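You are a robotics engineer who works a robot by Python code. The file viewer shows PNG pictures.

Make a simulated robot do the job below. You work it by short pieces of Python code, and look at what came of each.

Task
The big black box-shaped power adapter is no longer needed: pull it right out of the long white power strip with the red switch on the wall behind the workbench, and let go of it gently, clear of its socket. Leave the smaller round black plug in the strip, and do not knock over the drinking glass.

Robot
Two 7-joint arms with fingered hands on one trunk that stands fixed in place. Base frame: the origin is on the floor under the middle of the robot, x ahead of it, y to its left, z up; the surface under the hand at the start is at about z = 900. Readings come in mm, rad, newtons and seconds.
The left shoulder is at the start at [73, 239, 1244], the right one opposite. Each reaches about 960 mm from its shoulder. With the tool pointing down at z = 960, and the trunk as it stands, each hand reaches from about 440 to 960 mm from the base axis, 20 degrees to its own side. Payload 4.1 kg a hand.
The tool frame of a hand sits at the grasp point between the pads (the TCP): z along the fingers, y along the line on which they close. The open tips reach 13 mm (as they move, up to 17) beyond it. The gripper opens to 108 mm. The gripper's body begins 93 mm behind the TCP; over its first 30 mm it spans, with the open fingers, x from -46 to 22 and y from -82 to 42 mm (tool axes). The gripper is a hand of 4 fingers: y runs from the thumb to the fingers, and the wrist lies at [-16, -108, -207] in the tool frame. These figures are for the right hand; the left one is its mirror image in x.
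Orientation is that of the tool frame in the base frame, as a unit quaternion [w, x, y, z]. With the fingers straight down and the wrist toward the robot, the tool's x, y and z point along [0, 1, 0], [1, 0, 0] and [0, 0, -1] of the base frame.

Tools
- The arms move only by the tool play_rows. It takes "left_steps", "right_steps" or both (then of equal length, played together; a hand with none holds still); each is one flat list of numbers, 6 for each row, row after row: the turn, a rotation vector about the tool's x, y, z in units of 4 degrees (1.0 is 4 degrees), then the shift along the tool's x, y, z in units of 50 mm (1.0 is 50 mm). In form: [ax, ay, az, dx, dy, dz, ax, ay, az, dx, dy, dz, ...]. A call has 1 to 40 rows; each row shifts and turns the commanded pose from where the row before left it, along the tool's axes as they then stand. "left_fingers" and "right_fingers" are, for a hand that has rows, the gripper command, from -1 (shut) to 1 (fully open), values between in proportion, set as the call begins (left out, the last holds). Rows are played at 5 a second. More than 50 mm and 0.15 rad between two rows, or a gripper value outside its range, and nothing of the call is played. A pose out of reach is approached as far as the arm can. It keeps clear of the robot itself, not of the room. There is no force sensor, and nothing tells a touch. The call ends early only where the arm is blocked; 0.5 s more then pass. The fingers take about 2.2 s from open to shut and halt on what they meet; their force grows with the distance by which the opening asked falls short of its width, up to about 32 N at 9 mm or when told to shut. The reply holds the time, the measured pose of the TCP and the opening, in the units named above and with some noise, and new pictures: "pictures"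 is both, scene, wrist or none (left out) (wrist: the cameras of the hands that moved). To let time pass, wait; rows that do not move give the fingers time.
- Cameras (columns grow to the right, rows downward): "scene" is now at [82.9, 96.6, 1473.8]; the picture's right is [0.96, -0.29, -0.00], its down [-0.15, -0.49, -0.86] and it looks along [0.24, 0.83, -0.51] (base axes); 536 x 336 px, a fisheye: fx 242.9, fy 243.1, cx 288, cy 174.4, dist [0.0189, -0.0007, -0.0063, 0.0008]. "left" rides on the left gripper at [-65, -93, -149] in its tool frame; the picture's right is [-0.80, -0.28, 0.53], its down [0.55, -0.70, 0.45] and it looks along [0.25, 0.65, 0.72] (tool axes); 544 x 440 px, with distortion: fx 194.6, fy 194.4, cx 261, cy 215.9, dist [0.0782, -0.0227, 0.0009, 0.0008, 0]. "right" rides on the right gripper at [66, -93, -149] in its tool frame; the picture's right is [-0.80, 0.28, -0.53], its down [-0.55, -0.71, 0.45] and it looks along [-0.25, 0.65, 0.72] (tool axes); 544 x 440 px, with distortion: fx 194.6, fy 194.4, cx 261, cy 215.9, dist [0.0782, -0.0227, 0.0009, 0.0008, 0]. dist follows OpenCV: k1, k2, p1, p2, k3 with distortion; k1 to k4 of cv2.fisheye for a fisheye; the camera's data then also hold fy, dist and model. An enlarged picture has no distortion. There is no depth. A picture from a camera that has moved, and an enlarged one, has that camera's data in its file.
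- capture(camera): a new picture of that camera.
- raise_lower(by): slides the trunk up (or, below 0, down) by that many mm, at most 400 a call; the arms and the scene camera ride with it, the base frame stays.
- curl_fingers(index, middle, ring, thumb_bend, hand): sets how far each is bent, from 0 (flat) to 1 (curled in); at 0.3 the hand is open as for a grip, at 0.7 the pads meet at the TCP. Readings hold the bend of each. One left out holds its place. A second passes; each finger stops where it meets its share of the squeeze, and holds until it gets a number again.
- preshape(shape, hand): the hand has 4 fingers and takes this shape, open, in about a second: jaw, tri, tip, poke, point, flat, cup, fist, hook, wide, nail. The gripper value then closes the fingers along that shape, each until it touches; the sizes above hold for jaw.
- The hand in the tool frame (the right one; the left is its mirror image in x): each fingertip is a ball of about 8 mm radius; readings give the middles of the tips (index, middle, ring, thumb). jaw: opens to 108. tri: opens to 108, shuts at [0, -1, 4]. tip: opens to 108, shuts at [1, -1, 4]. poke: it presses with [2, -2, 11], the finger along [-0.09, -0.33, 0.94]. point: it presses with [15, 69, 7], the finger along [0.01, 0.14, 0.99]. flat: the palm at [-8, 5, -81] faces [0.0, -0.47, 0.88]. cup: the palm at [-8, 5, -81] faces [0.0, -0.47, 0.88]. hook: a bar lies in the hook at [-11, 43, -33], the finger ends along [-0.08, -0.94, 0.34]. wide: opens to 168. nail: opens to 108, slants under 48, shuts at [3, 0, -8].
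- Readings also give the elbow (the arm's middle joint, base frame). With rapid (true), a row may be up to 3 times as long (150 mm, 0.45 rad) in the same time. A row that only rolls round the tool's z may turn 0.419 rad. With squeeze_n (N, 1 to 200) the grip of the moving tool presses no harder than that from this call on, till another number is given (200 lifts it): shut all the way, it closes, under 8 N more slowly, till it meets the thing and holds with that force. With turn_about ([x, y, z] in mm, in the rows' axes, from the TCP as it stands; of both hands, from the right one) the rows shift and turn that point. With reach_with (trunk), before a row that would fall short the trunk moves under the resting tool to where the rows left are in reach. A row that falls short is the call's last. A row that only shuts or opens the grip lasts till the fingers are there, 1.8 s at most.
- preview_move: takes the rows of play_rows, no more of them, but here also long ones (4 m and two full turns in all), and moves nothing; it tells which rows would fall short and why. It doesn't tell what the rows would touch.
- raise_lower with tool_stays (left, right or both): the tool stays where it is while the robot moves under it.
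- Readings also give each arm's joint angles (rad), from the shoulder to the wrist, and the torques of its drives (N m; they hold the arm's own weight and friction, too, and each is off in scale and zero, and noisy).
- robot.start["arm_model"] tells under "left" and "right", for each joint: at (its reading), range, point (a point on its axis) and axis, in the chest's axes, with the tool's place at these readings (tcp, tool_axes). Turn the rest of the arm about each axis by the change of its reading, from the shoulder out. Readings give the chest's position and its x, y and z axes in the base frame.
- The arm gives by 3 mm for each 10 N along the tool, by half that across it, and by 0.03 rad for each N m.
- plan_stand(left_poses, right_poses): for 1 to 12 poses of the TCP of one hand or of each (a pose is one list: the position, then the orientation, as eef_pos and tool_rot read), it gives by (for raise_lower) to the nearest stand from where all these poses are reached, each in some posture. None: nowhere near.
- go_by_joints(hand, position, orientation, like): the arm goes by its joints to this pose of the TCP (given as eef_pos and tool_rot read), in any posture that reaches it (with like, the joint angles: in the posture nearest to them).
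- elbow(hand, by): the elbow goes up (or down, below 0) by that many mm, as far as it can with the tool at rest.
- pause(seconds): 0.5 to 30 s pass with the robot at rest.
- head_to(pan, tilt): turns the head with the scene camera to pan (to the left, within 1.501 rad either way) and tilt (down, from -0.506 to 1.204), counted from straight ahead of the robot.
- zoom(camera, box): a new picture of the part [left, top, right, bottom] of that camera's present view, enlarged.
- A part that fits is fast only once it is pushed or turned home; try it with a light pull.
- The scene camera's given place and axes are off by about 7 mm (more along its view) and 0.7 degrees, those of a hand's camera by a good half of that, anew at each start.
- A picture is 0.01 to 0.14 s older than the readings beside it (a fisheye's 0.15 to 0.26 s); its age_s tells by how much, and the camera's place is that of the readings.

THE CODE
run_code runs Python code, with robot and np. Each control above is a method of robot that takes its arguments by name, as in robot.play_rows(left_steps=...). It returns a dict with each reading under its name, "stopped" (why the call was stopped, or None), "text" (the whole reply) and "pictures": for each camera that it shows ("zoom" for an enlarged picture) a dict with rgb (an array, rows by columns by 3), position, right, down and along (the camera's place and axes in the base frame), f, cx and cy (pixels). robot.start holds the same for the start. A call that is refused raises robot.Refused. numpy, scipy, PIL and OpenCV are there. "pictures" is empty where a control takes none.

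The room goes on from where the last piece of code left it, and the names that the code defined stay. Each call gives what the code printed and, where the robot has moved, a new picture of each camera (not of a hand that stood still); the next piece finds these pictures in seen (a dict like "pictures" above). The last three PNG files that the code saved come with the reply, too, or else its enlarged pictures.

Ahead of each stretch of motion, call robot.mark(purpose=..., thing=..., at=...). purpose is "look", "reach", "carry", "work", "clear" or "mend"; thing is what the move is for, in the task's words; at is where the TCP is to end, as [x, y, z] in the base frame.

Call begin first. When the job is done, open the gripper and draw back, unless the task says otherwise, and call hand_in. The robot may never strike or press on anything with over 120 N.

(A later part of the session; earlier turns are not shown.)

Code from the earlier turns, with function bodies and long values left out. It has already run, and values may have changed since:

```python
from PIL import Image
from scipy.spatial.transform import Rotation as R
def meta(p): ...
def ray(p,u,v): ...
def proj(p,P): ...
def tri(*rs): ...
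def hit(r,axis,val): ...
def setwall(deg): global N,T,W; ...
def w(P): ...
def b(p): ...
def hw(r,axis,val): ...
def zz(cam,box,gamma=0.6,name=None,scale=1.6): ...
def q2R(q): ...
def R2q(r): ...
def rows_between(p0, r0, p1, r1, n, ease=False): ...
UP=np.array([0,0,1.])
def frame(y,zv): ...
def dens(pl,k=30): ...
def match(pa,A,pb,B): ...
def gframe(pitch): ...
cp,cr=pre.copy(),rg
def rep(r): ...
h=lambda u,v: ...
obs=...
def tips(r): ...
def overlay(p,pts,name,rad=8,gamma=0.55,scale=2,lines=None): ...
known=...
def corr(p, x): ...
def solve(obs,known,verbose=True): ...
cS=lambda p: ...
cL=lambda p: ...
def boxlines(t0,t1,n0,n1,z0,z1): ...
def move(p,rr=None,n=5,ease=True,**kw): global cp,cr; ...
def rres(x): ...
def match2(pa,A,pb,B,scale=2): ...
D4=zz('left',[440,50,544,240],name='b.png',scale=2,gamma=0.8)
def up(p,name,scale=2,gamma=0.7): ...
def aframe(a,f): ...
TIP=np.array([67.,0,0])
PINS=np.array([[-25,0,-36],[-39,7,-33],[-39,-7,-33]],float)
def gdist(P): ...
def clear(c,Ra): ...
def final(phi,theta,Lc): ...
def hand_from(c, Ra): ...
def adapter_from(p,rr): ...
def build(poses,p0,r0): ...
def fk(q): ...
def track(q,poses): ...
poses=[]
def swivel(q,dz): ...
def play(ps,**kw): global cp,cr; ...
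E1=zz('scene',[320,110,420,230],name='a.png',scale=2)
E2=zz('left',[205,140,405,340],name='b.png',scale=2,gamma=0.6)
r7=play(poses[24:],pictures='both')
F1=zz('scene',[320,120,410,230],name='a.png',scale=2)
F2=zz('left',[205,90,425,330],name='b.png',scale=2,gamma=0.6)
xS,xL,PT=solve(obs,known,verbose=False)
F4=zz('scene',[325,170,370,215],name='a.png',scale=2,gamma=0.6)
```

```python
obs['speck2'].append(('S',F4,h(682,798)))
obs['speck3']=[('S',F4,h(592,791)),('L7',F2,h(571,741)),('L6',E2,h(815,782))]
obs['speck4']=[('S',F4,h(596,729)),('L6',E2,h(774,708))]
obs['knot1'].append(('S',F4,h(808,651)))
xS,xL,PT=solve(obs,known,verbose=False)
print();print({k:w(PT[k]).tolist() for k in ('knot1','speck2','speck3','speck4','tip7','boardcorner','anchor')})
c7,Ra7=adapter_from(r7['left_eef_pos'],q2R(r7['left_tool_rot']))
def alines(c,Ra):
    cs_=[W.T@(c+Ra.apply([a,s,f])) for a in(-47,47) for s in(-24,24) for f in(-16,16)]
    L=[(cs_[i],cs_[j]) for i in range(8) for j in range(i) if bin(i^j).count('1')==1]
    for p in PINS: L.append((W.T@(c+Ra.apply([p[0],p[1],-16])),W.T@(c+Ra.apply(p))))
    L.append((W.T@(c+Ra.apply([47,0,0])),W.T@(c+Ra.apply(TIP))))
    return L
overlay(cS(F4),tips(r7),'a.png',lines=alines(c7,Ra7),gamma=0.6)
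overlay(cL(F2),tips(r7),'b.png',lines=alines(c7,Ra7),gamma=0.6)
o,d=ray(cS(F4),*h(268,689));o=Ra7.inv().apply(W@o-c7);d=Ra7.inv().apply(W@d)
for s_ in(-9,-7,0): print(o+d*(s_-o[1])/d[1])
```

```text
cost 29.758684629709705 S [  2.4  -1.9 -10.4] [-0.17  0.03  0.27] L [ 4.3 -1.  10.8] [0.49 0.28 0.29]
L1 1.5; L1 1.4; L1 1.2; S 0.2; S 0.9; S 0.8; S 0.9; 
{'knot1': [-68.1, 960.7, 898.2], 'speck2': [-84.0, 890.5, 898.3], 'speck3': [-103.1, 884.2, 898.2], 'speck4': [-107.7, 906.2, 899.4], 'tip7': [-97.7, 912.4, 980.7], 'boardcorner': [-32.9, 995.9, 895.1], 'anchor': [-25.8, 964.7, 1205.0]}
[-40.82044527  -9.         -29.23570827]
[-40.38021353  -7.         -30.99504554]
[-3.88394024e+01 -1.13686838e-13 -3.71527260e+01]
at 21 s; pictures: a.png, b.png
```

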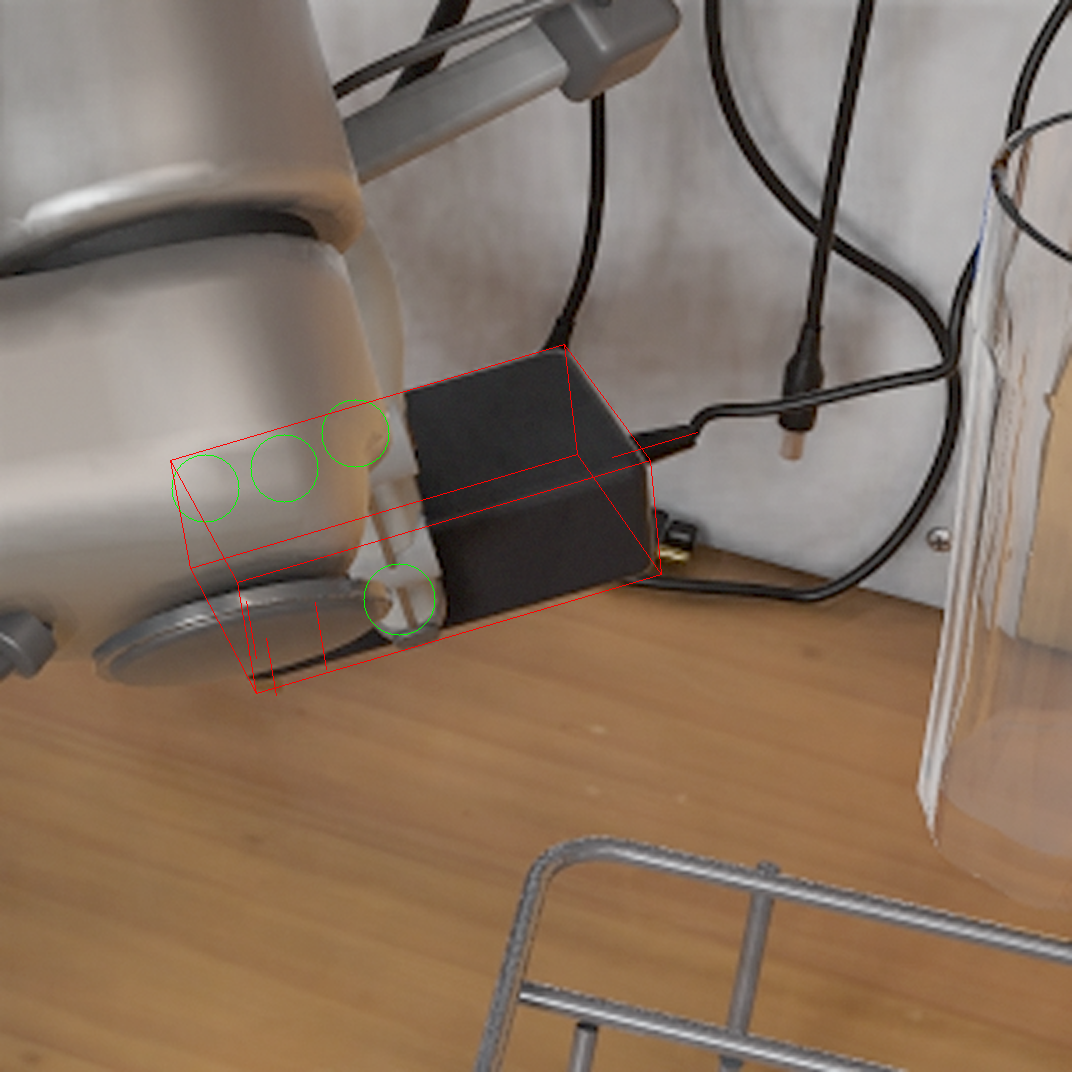

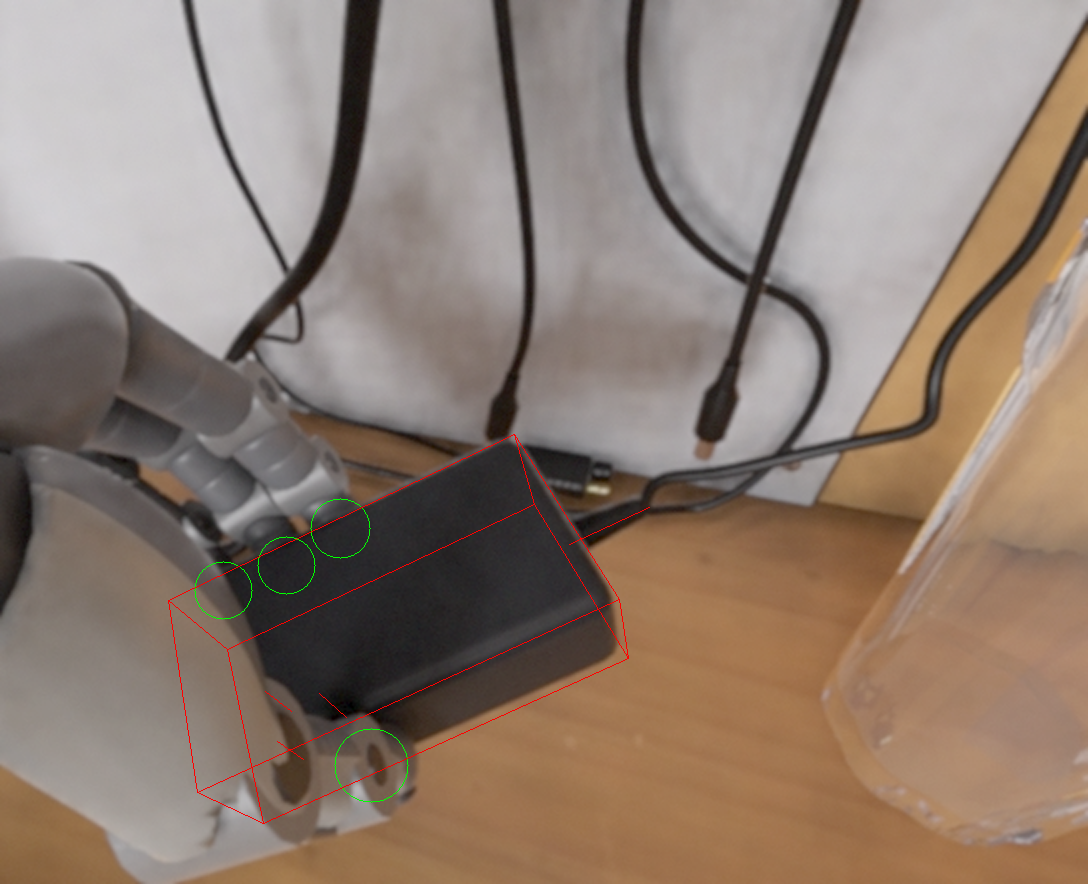

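```python
ZB=898.5;PINS=np.array([[-25,0,-32],[-42,7,-32],[-42,-7,-32]],float)
_,RaG,_=final(35,13.5,264)
cz=ZB-RaG.apply(PINS)[:,2].min()
cG=np.array([-86,919,0])-RaG.apply(TIP);cG[2]=cz
print(cG,cG+RaG.apply(TIP),clear(cG,RaG))
PG,RG=hand_from(cG,RaG)
robot.mark(purpose='carry',thing='big black box-shaped power adapter',at=[float(x) for x in PG])
ps=[];p0,r0=cp.copy(),cr;dd=(r0.inv()*RG).as_rotvec()
for s in (0.1,0.27,0.46,0.63,0.77,0.87,0.94,0.98,1.0):
    sh=min(1,s*1.2);p=p0+(PG-p0)*np.array([sh,sh,s]);ps.append((p,r0*R.from_rotvec(dd*sh)))
r8=play(ps,pictures='both')
G1=zz('scene',[325,172,370,217])
G2=zz('left',[205,90,425,330])
c8,Ra8=adapter_from(r8['left_eef_pos'],q2R(r8['left_tool_rot']))
overlay(cS(G1),[],'a.png',lines=alines(c8,Ra8),gamma=0.6)
overlay(cL(G2),[],'b.png',lines=alines(c8,Ra8),gamma=0.6)
G3=zz('scene',[320,120,410,230],name='c.png',scale=2)
```

```text
[-139.36676014  881.63219226  939.42054273] [-86.         919.         955.06138211] {'h_plugcord': 22, 'h_usb': 71, 'h_usb2': 31, 'h_rack': 42, 'h_glass': 86, 'a_plugcord': 62, 'a_usb': 28, 'a_usb2': 27, 'a_rack': 78, 'a_glass': 41, 'lead': 260}
t 23.1 tcp [-150.6  871.5  944.1] cmd [-150.3  874.1  942.2] rot err deg [-0.05  0.05 -0.24] width 34.6 stopped None
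tips [[-159.7, 902.3, 943.8], [-172.8, 892.4, 936.2], [-188.5, 883.1, 931.8], [-134.3, 847.6, 940.6]]
q [-0.272, 1.129, 0.187, 1.82, 0.466, -1.168, 1.801] tau [7.11, 19.02, 7.82, 3.2, -1.79, 0.48, 0.2] elbow [-382.2  444.9 1092.8]
centre [-139.7  879.1  941.3] tip [-86.5 916.7 956.8] pins [904.3 900.4 900.4] {'h_plugcord': 23, 'h_usb': 72, 'h_usb2': 33, 'h_rack': 41, 'h_glass': 88, 'a_plugcord': 64, 'a_usb': 30, 'a_usb2': 29, 'a_rack': 76, 'a_glass': 42, 'lead': 259}
at 23 s; pictures: scene, left, a.png, b.png, c.png
```

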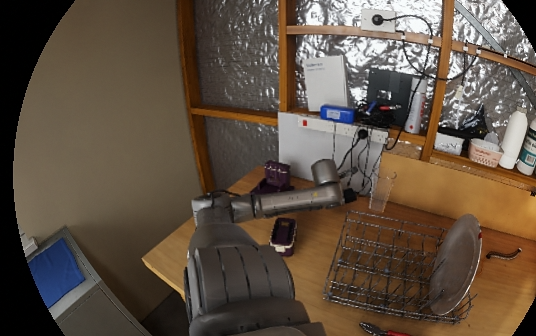

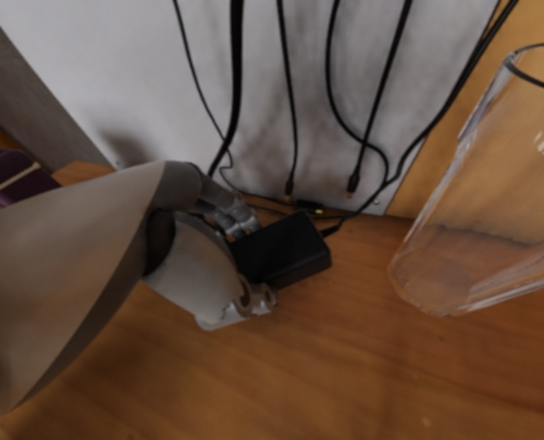

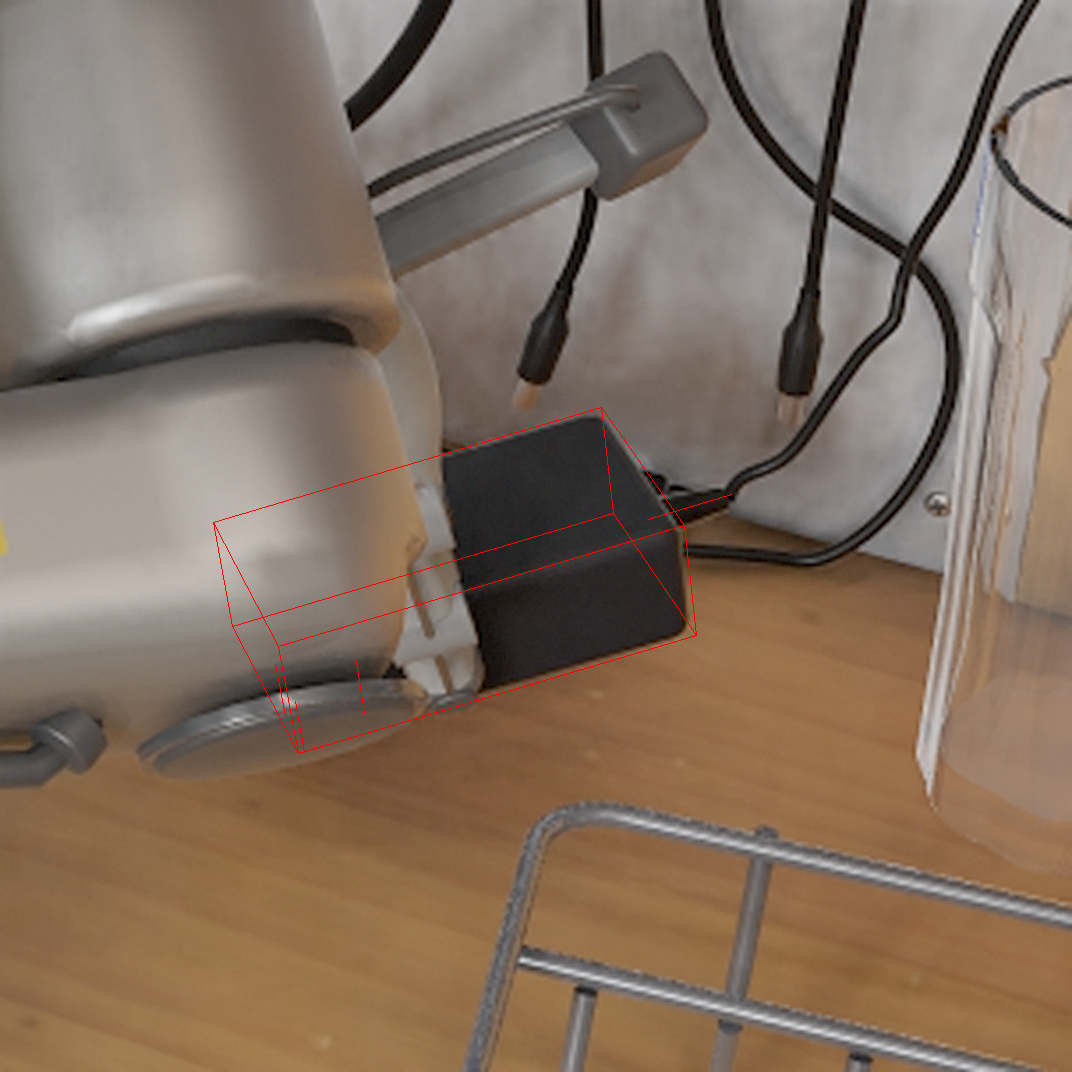

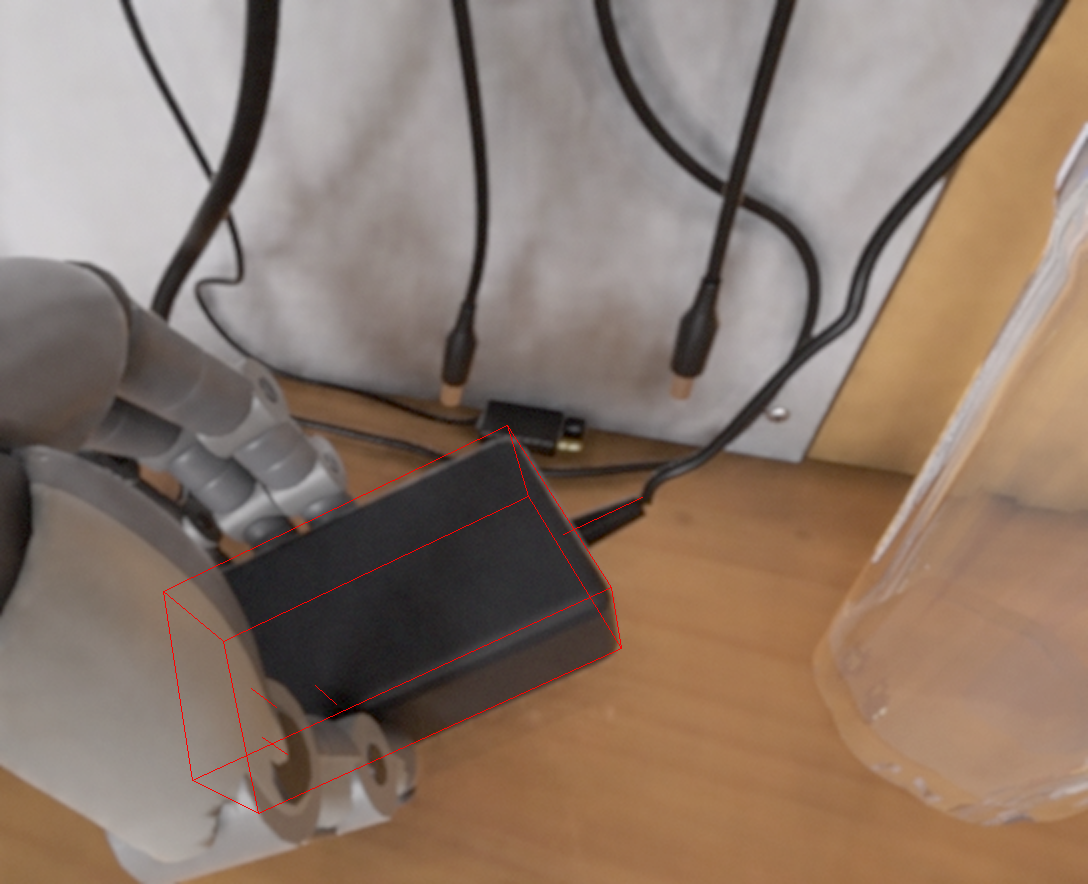

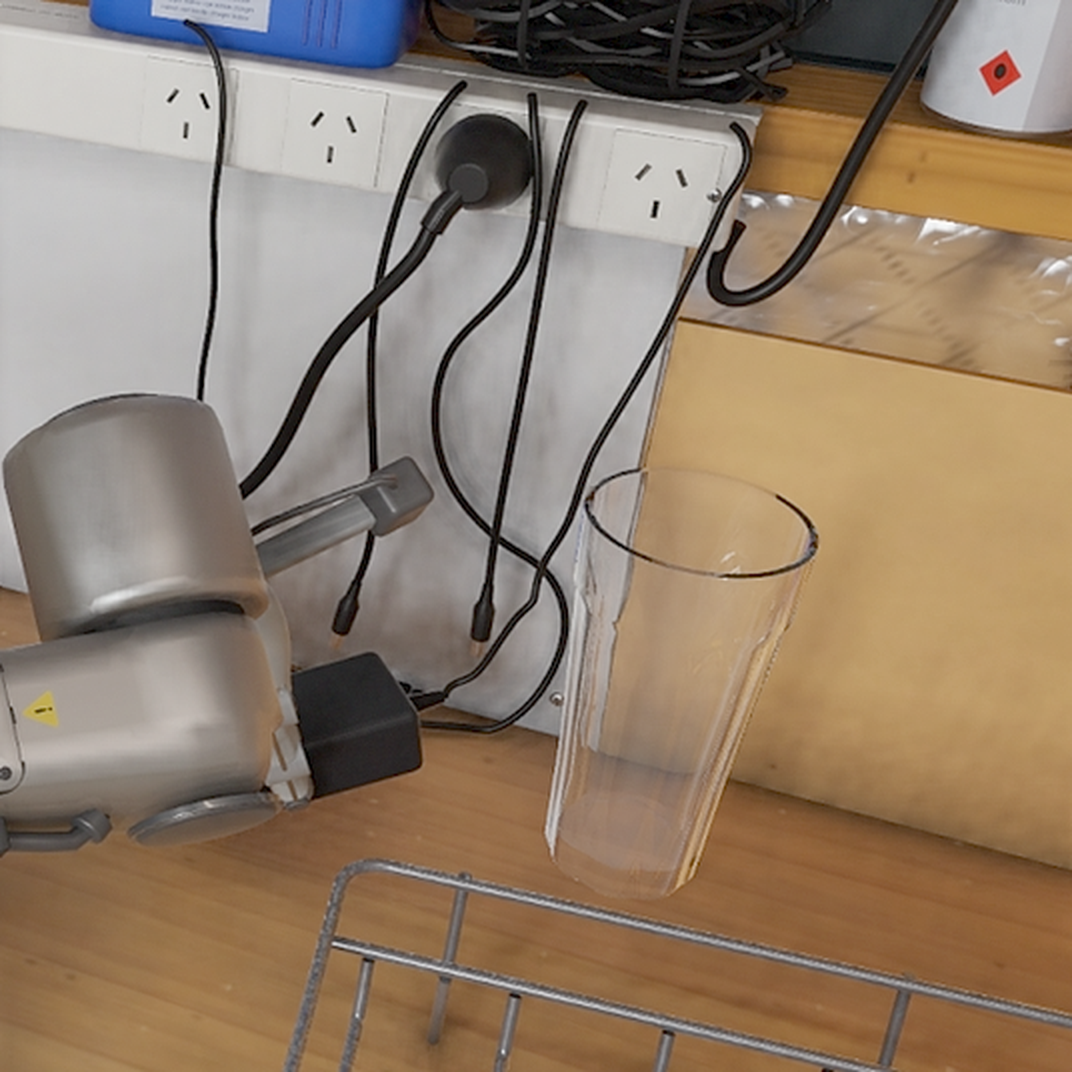

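```python
robot.mark(purpose='carry',thing='big black box-shaped power adapter',at=[float(x) for x in cp-UP*4])
r9=play([(cp-UP*2,cr),(cp-UP*4,cr)],pictures='both')
print(r8['left_fingertips'],r9['left_fingertips'])
H1=zz('scene',[325,172,370,217],name='a.png',scale=2)
H2=zz('left',[205,90,425,330],name='b.png',scale=2)
d=np.dstack([G2['rgb'].mean(2),H2['rgb'].mean(2),H2['rgb'].mean(2)]);Image.fromarray((255*(d/255)**0.5).astype(np.uint8)).resize((1088,884)).save('c.png')
```

```text
t 24.0 tcp [-149.7  873.2  938.8] cmd [-150.3  874.1  938.2] rot err deg [0.28 0.04 0.15] width 34.6 stopped None
tips [[-158.5, 904.1, 938.5], [-171.7, 894.2, 930.9], [-187.5, 885.1, 926.4], [-133.5, 849.1, 935.4]]
q [-0.271, 1.122, 0.18, 1.808, 0.464, -1.15, 1.792] tau [7.07, 19.08, 7.52, 2.93, -1.74, 0.43, 0.2] elbow [-380.7  449.  1089.1]
centre [-138.7  880.7  936. ] tip [-85.2 917.8 951.6] pins [899.  895.  895.1] {'h_plugcord': 24, 'h_usb': 71, 'h_usb2': 31, 'h_rack': 41, 'h_glass': 85, 'a_plugcord': 63, 'a_usb': 30, 'a_usb2': 29, 'a_rack': 77, 'a_glass': 41, 'lead': 263}
[[-9.2, 30.4, 4.9], [8.9, 29.9, 4.3], [27.1, 31.4, 0.1], [2.0, -29.0, 2.9]] [[-9.2, 30.4, 4.9], [8.9, 29.9, 4.3], [27.1, 31.4, 0.1], [2.0, -29.0, 2.9]]
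at 24 s; pictures: scene, left, a.png, b.png, c.png
```

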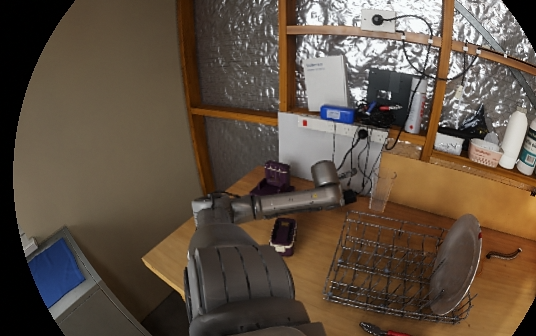

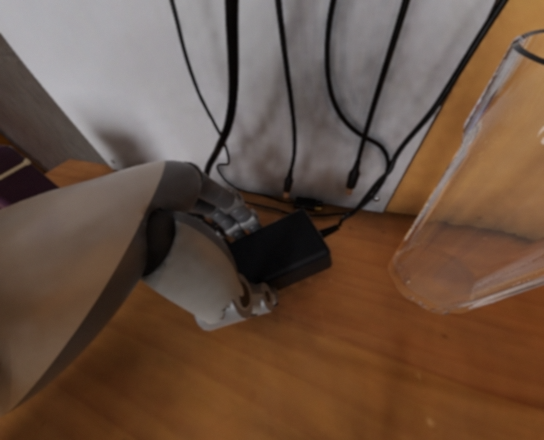

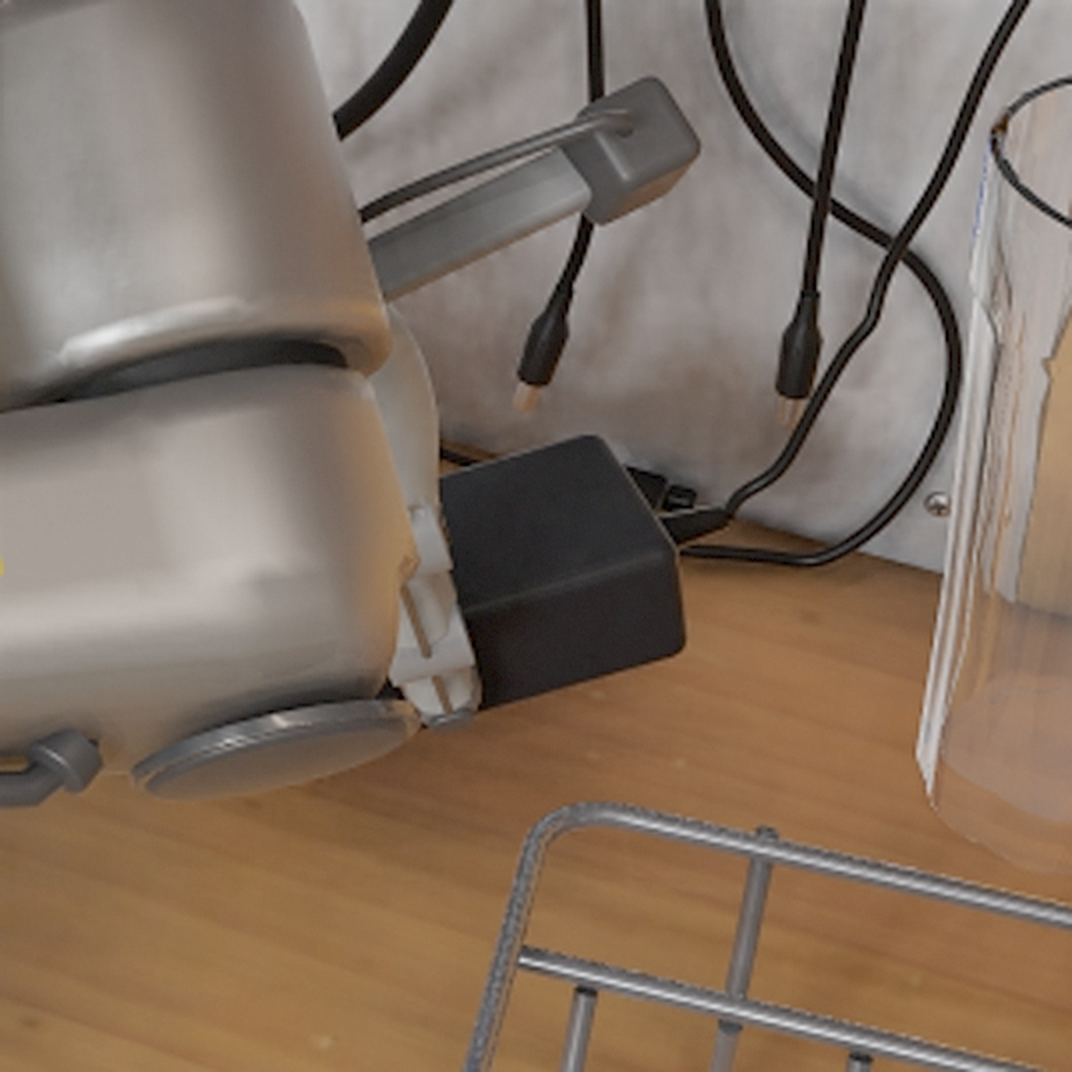

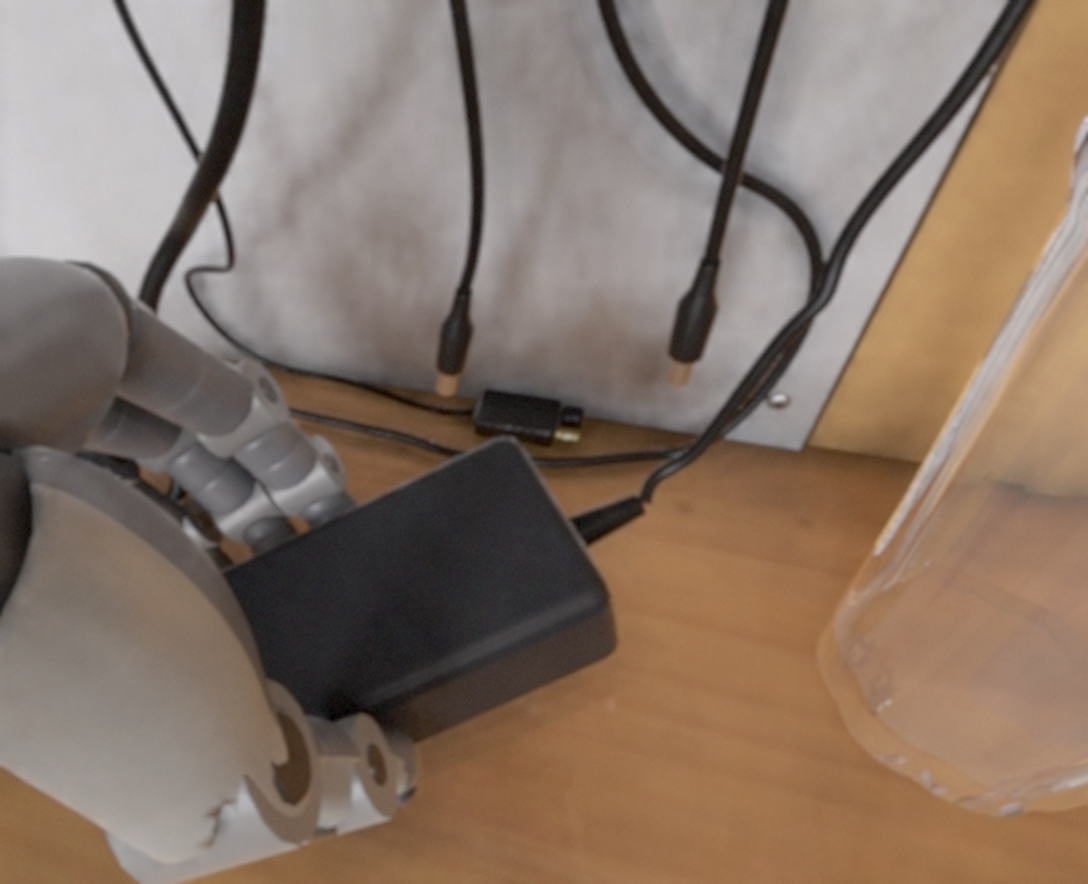

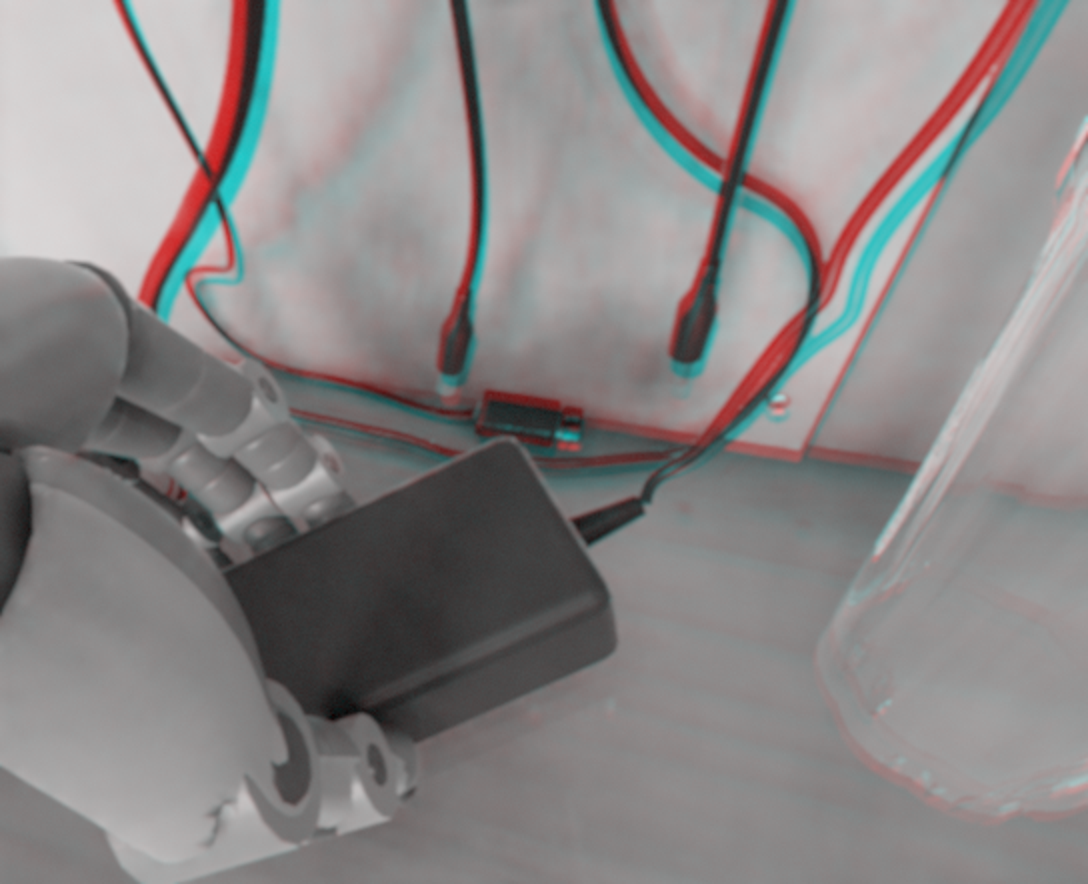

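```python
def tipdown(deg,n=3):
    c,Ra=adapter_from(cp,cr);tip=c+Ra.apply(TIP);ps=[]
    for i in range(1,n+1):
        Rn=Ra*R.from_rotvec([0,-np.radians(deg)*i/n,0])
        ps.append(hand_from(tip-Rn.apply(TIP),Rn))
    return ps
ps=tipdown(2.7);print(w(ps[-1][0]))
robot.mark(purpose='carry',thing='big black box-shaped power adapter',at=[float(x) for x in ps[-1][0]])
r10=play(ps,pictures='both')
print(r9['left_fingertips'],r10['left_fingertips'])
I1=zz('scene',[325,172,370,217],name='a.png',scale=2)
I2=zz('left',[205,90,425,330])
d=np.dstack([H2['rgb'].mean(2),I2['rgb'].mean(2),I2['rgb'].mean(2)]);Image.fromarray((255*(d/255)**0.5).astype(np.uint8)).resize((1088,884)).save('c.png')
```

```text
[-149.8  874.5  934.6]
t 25.2 tcp [-150.4  872.8  934.5] cmd [-149.8  874.5  934.6] rot err deg [0.42 0.11 0.04] width 34.6 stopped None
tips [[-159.3, 903.7, 934.5], [-172.1, 894.0, 926.2], [-187.7, 885.0, 921.0], [-134.1, 848.8, 931.2]]
q [-0.284, 1.093, 0.199, 1.808, 0.443, -1.108, 1.799] tau [7.63, 19.57, 7.88, 3.23, -1.65, 0.65, 0.15] elbow [-380.2  438.4 1080.5]
centre [-139.3  880.3  932.3] tip [-86.5 917.1 950.8] pins [894.6 889.8 889.9] {'h_plugcord': 27, 'h_usb': 73, 'h_usb2': 33, 'h_rack': 41, 'h_glass': 91, 'a_plugcord': 62, 'a_usb': 31, 'a_usb2': 28, 'a_rack': 78, 'a_glass': 42, 'lead': 264}
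[[-9.2, 30.4, 4.9], [8.9, 29.9, 4.3], [27.1, 31.4, 0.1], [2.0, -29.0, 2.9]] [[-9.2, 30.4, 4.9], [8.9, 29.9, 4.3], [27.1, 31.4, 0.1], [2.0, -29.0, 2.9]]
at 25 s; pictures: scene, a.png, c.png
```

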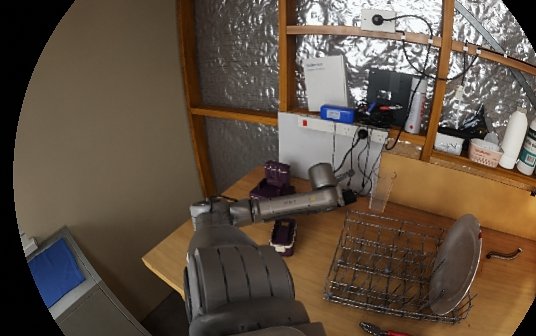

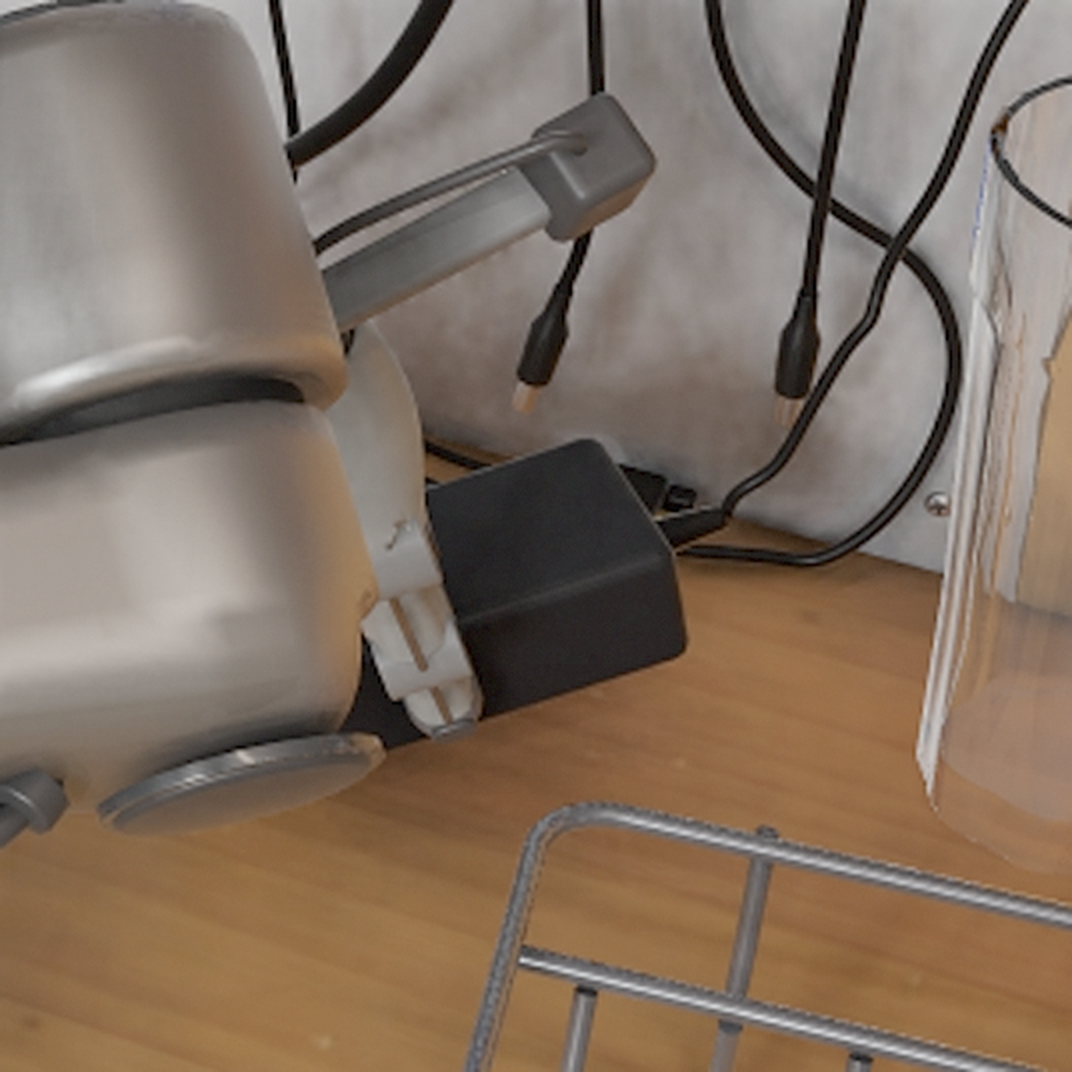

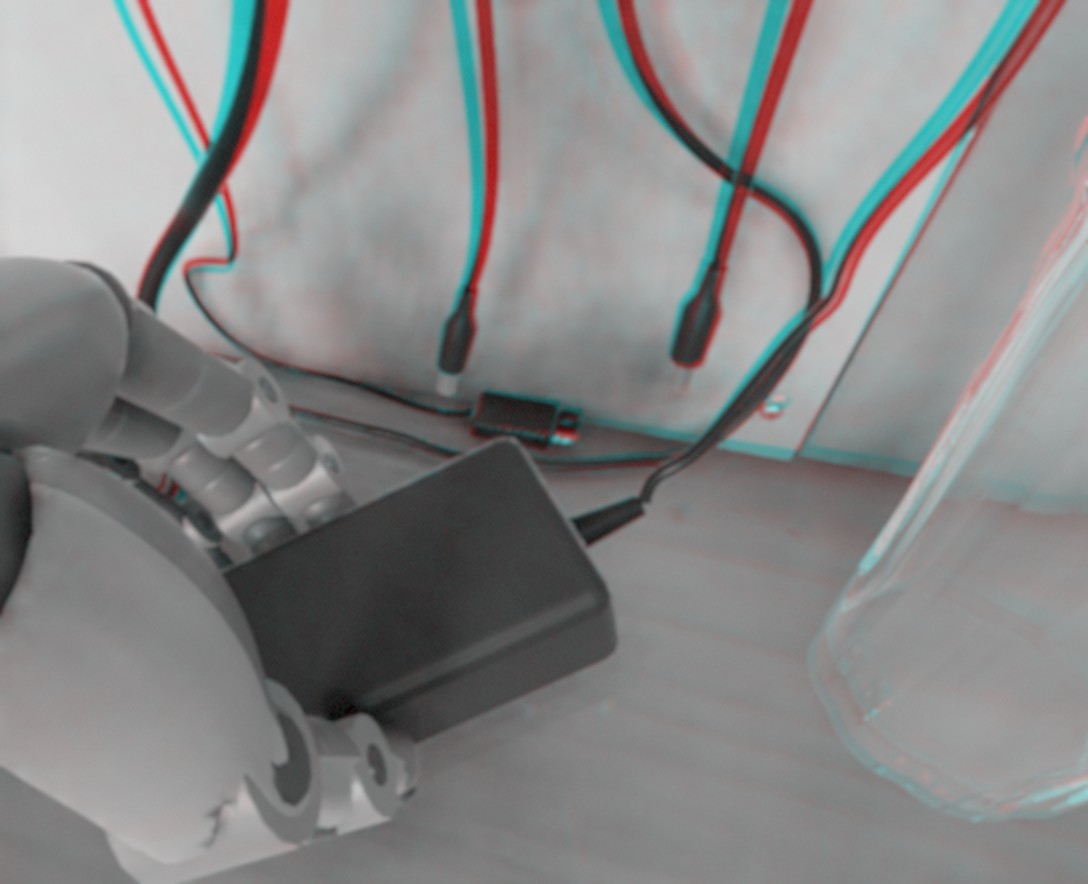

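```python
ps=tipdown(3.5);print(w(ps[-1][0]))
robot.mark(purpose='carry',thing='big black box-shaped power adapter',at=[float(x) for x in ps[-1][0]])
r11=play(ps,pictures='both')
print(r11['left_fingertips'])
c,Ra=adapter_from(r11['left_eef_pos'],q2R(r11['left_tool_rot']));print('edge',c+Ra.apply([-47,0,-16]))
J1=zz('scene',[325,172,370,217],name='a.png',scale=2)
J2=zz('left',[205,90,425,330])
d=np.dstack([I2['rgb'].mean(2),J2['rgb'].mean(2),J2['rgb'].mean(2)]);Image.fromarray((255*(d/255)**0.5).astype(np.uint8)).resize((1088,884)).save('c.png')
```

```text
[-148.8  875.1  929.8]
t 26.3 tcp [-150.7  872.7  932.3] cmd [-148.8  875.1  929.8] rot err deg [ 0.36 -0.07 -0.12] width 34.6 stopped None
tips [[-159.6, 903.6, 933.0], [-172.0, 894.2, 923.6], [-187.2, 885.3, 917.3], [-134.1, 848.9, 929.0]]
q [-0.305, 1.065, 0.215, 1.806, 0.412, -1.045, 1.833] tau [5.11, 17.4, 5.95, 2.59, -1.41, 0.19, 0.1] elbow [-385.4  426.9 1074.1]
centre [-139.5  880.4  930.9] tip [-87.8 916.6 953.6] pins [892.4 886.6 886.7] {'h_plugcord': 28, 'h_usb': 74, 'h_usb2': 35, 'h_rack': 40, 'h_glass': 97, 'a_plugcord': 63, 'a_usb': 30, 'a_usb2': 28, 'a_rack': 79, 'a_glass': 43, 'lead': 262}
[[-9.2, 30.4, 4.9], [8.9, 29.9, 4.3], [27.1, 31.4, 0.1], [2.0, -29.0, 2.9]]
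edge [-171.18998148  857.98979918  899.99162522]
at 26 s; pictures: scene, left, a.png, c.png
```

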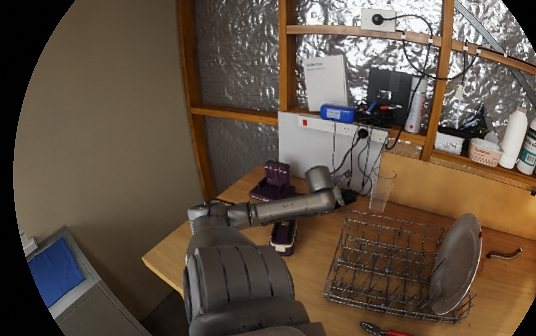

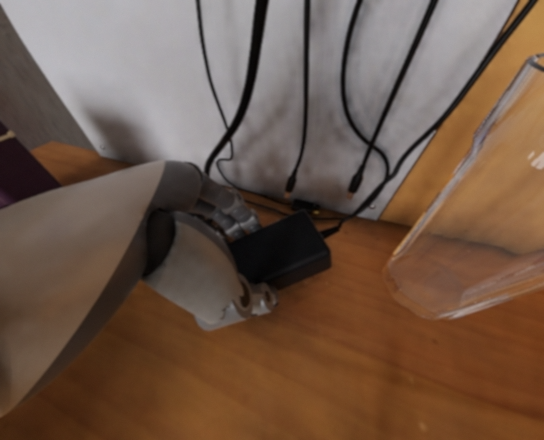

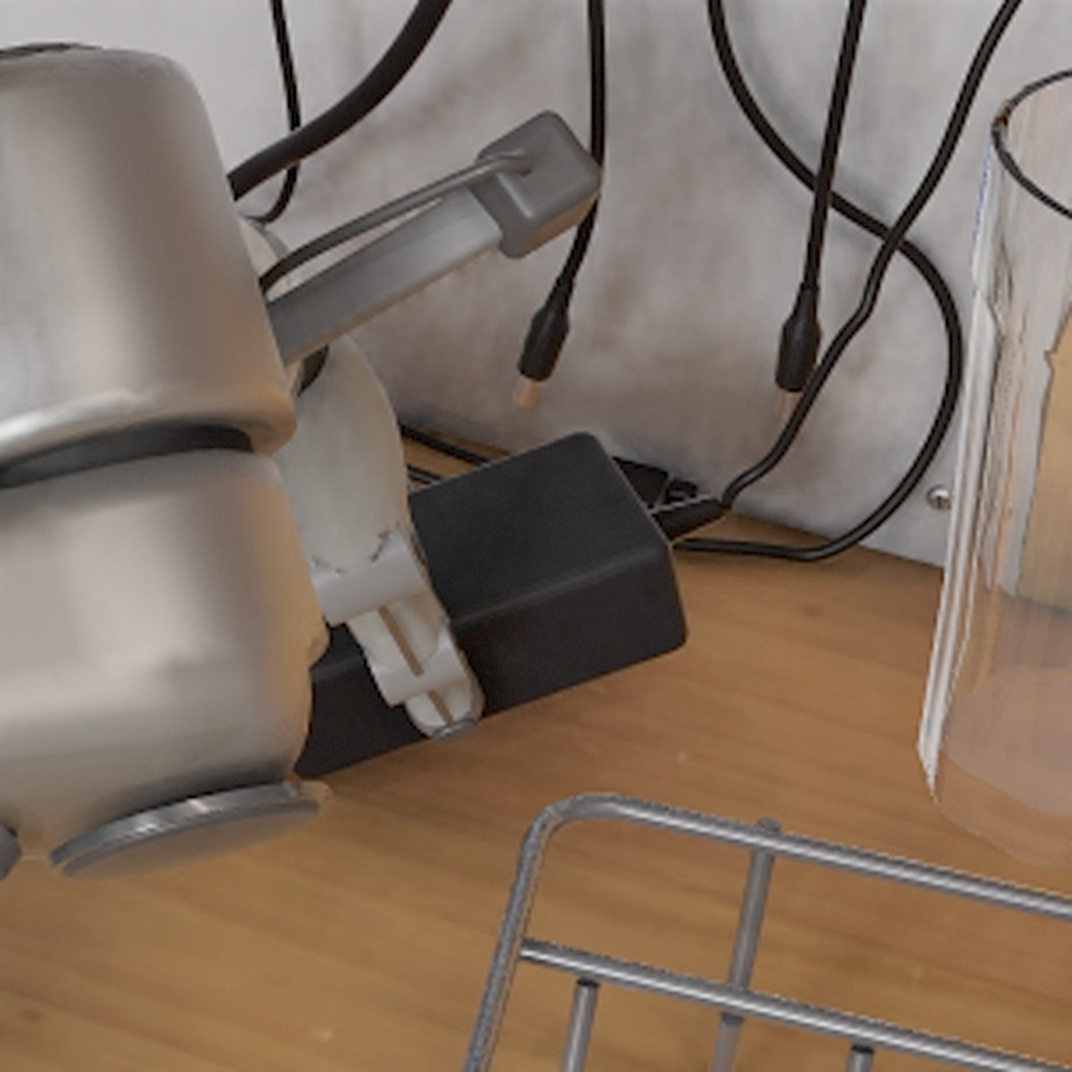

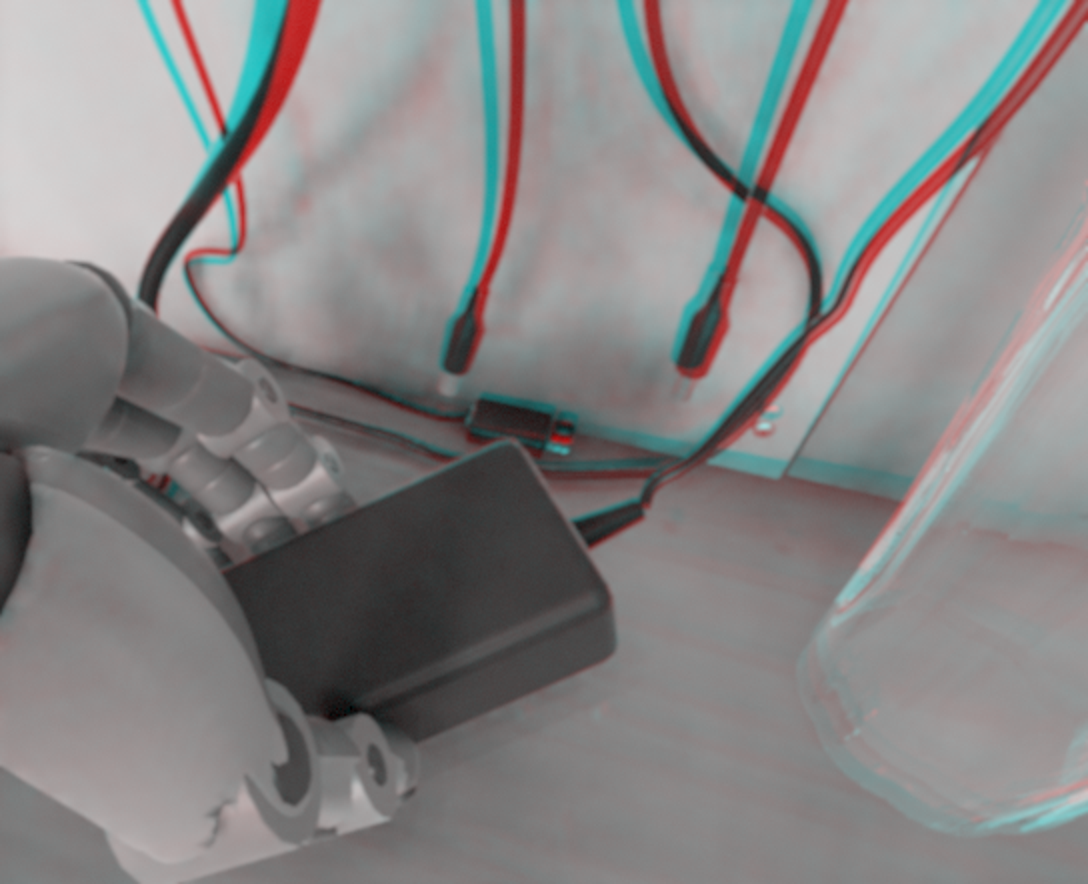

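```python
robot.mark(purpose='clear',thing='big black box-shaped power adapter',at=[float(x) for x in cp])
r12=robot.play_rows(left_steps=[0.]*6*4,left_fingers=0.25,pictures='both');rep(r12)
K1=zz('scene',[325,172,370,217],name='a.png',scale=2)
K2=zz('left',[205,90,425,330],name='b.png',scale=2)
```

```text
t 28.3 tcp [-149.5  873.1  931.5] cmd [-148.8  875.1  929.8] rot err deg [ 0.16 -0.3   0.06] width 67.3 stopped None
tips [[-165.6, 913.5, 933.2], [-178.4, 905.2, 923.6], [-191.2, 893.9, 916.5], [-126.5, 837.4, 927.4]]
q [-0.307, 1.061, 0.215, 1.808, 0.407, -1.044, 1.834] tau [6.48, 18.87, 7.18, 3.36, -1.6, 0.57, 0.16] elbow [-384.3  427.3 1069. ]
at 28 s; pictures: scene, left, a.png, b.png
```

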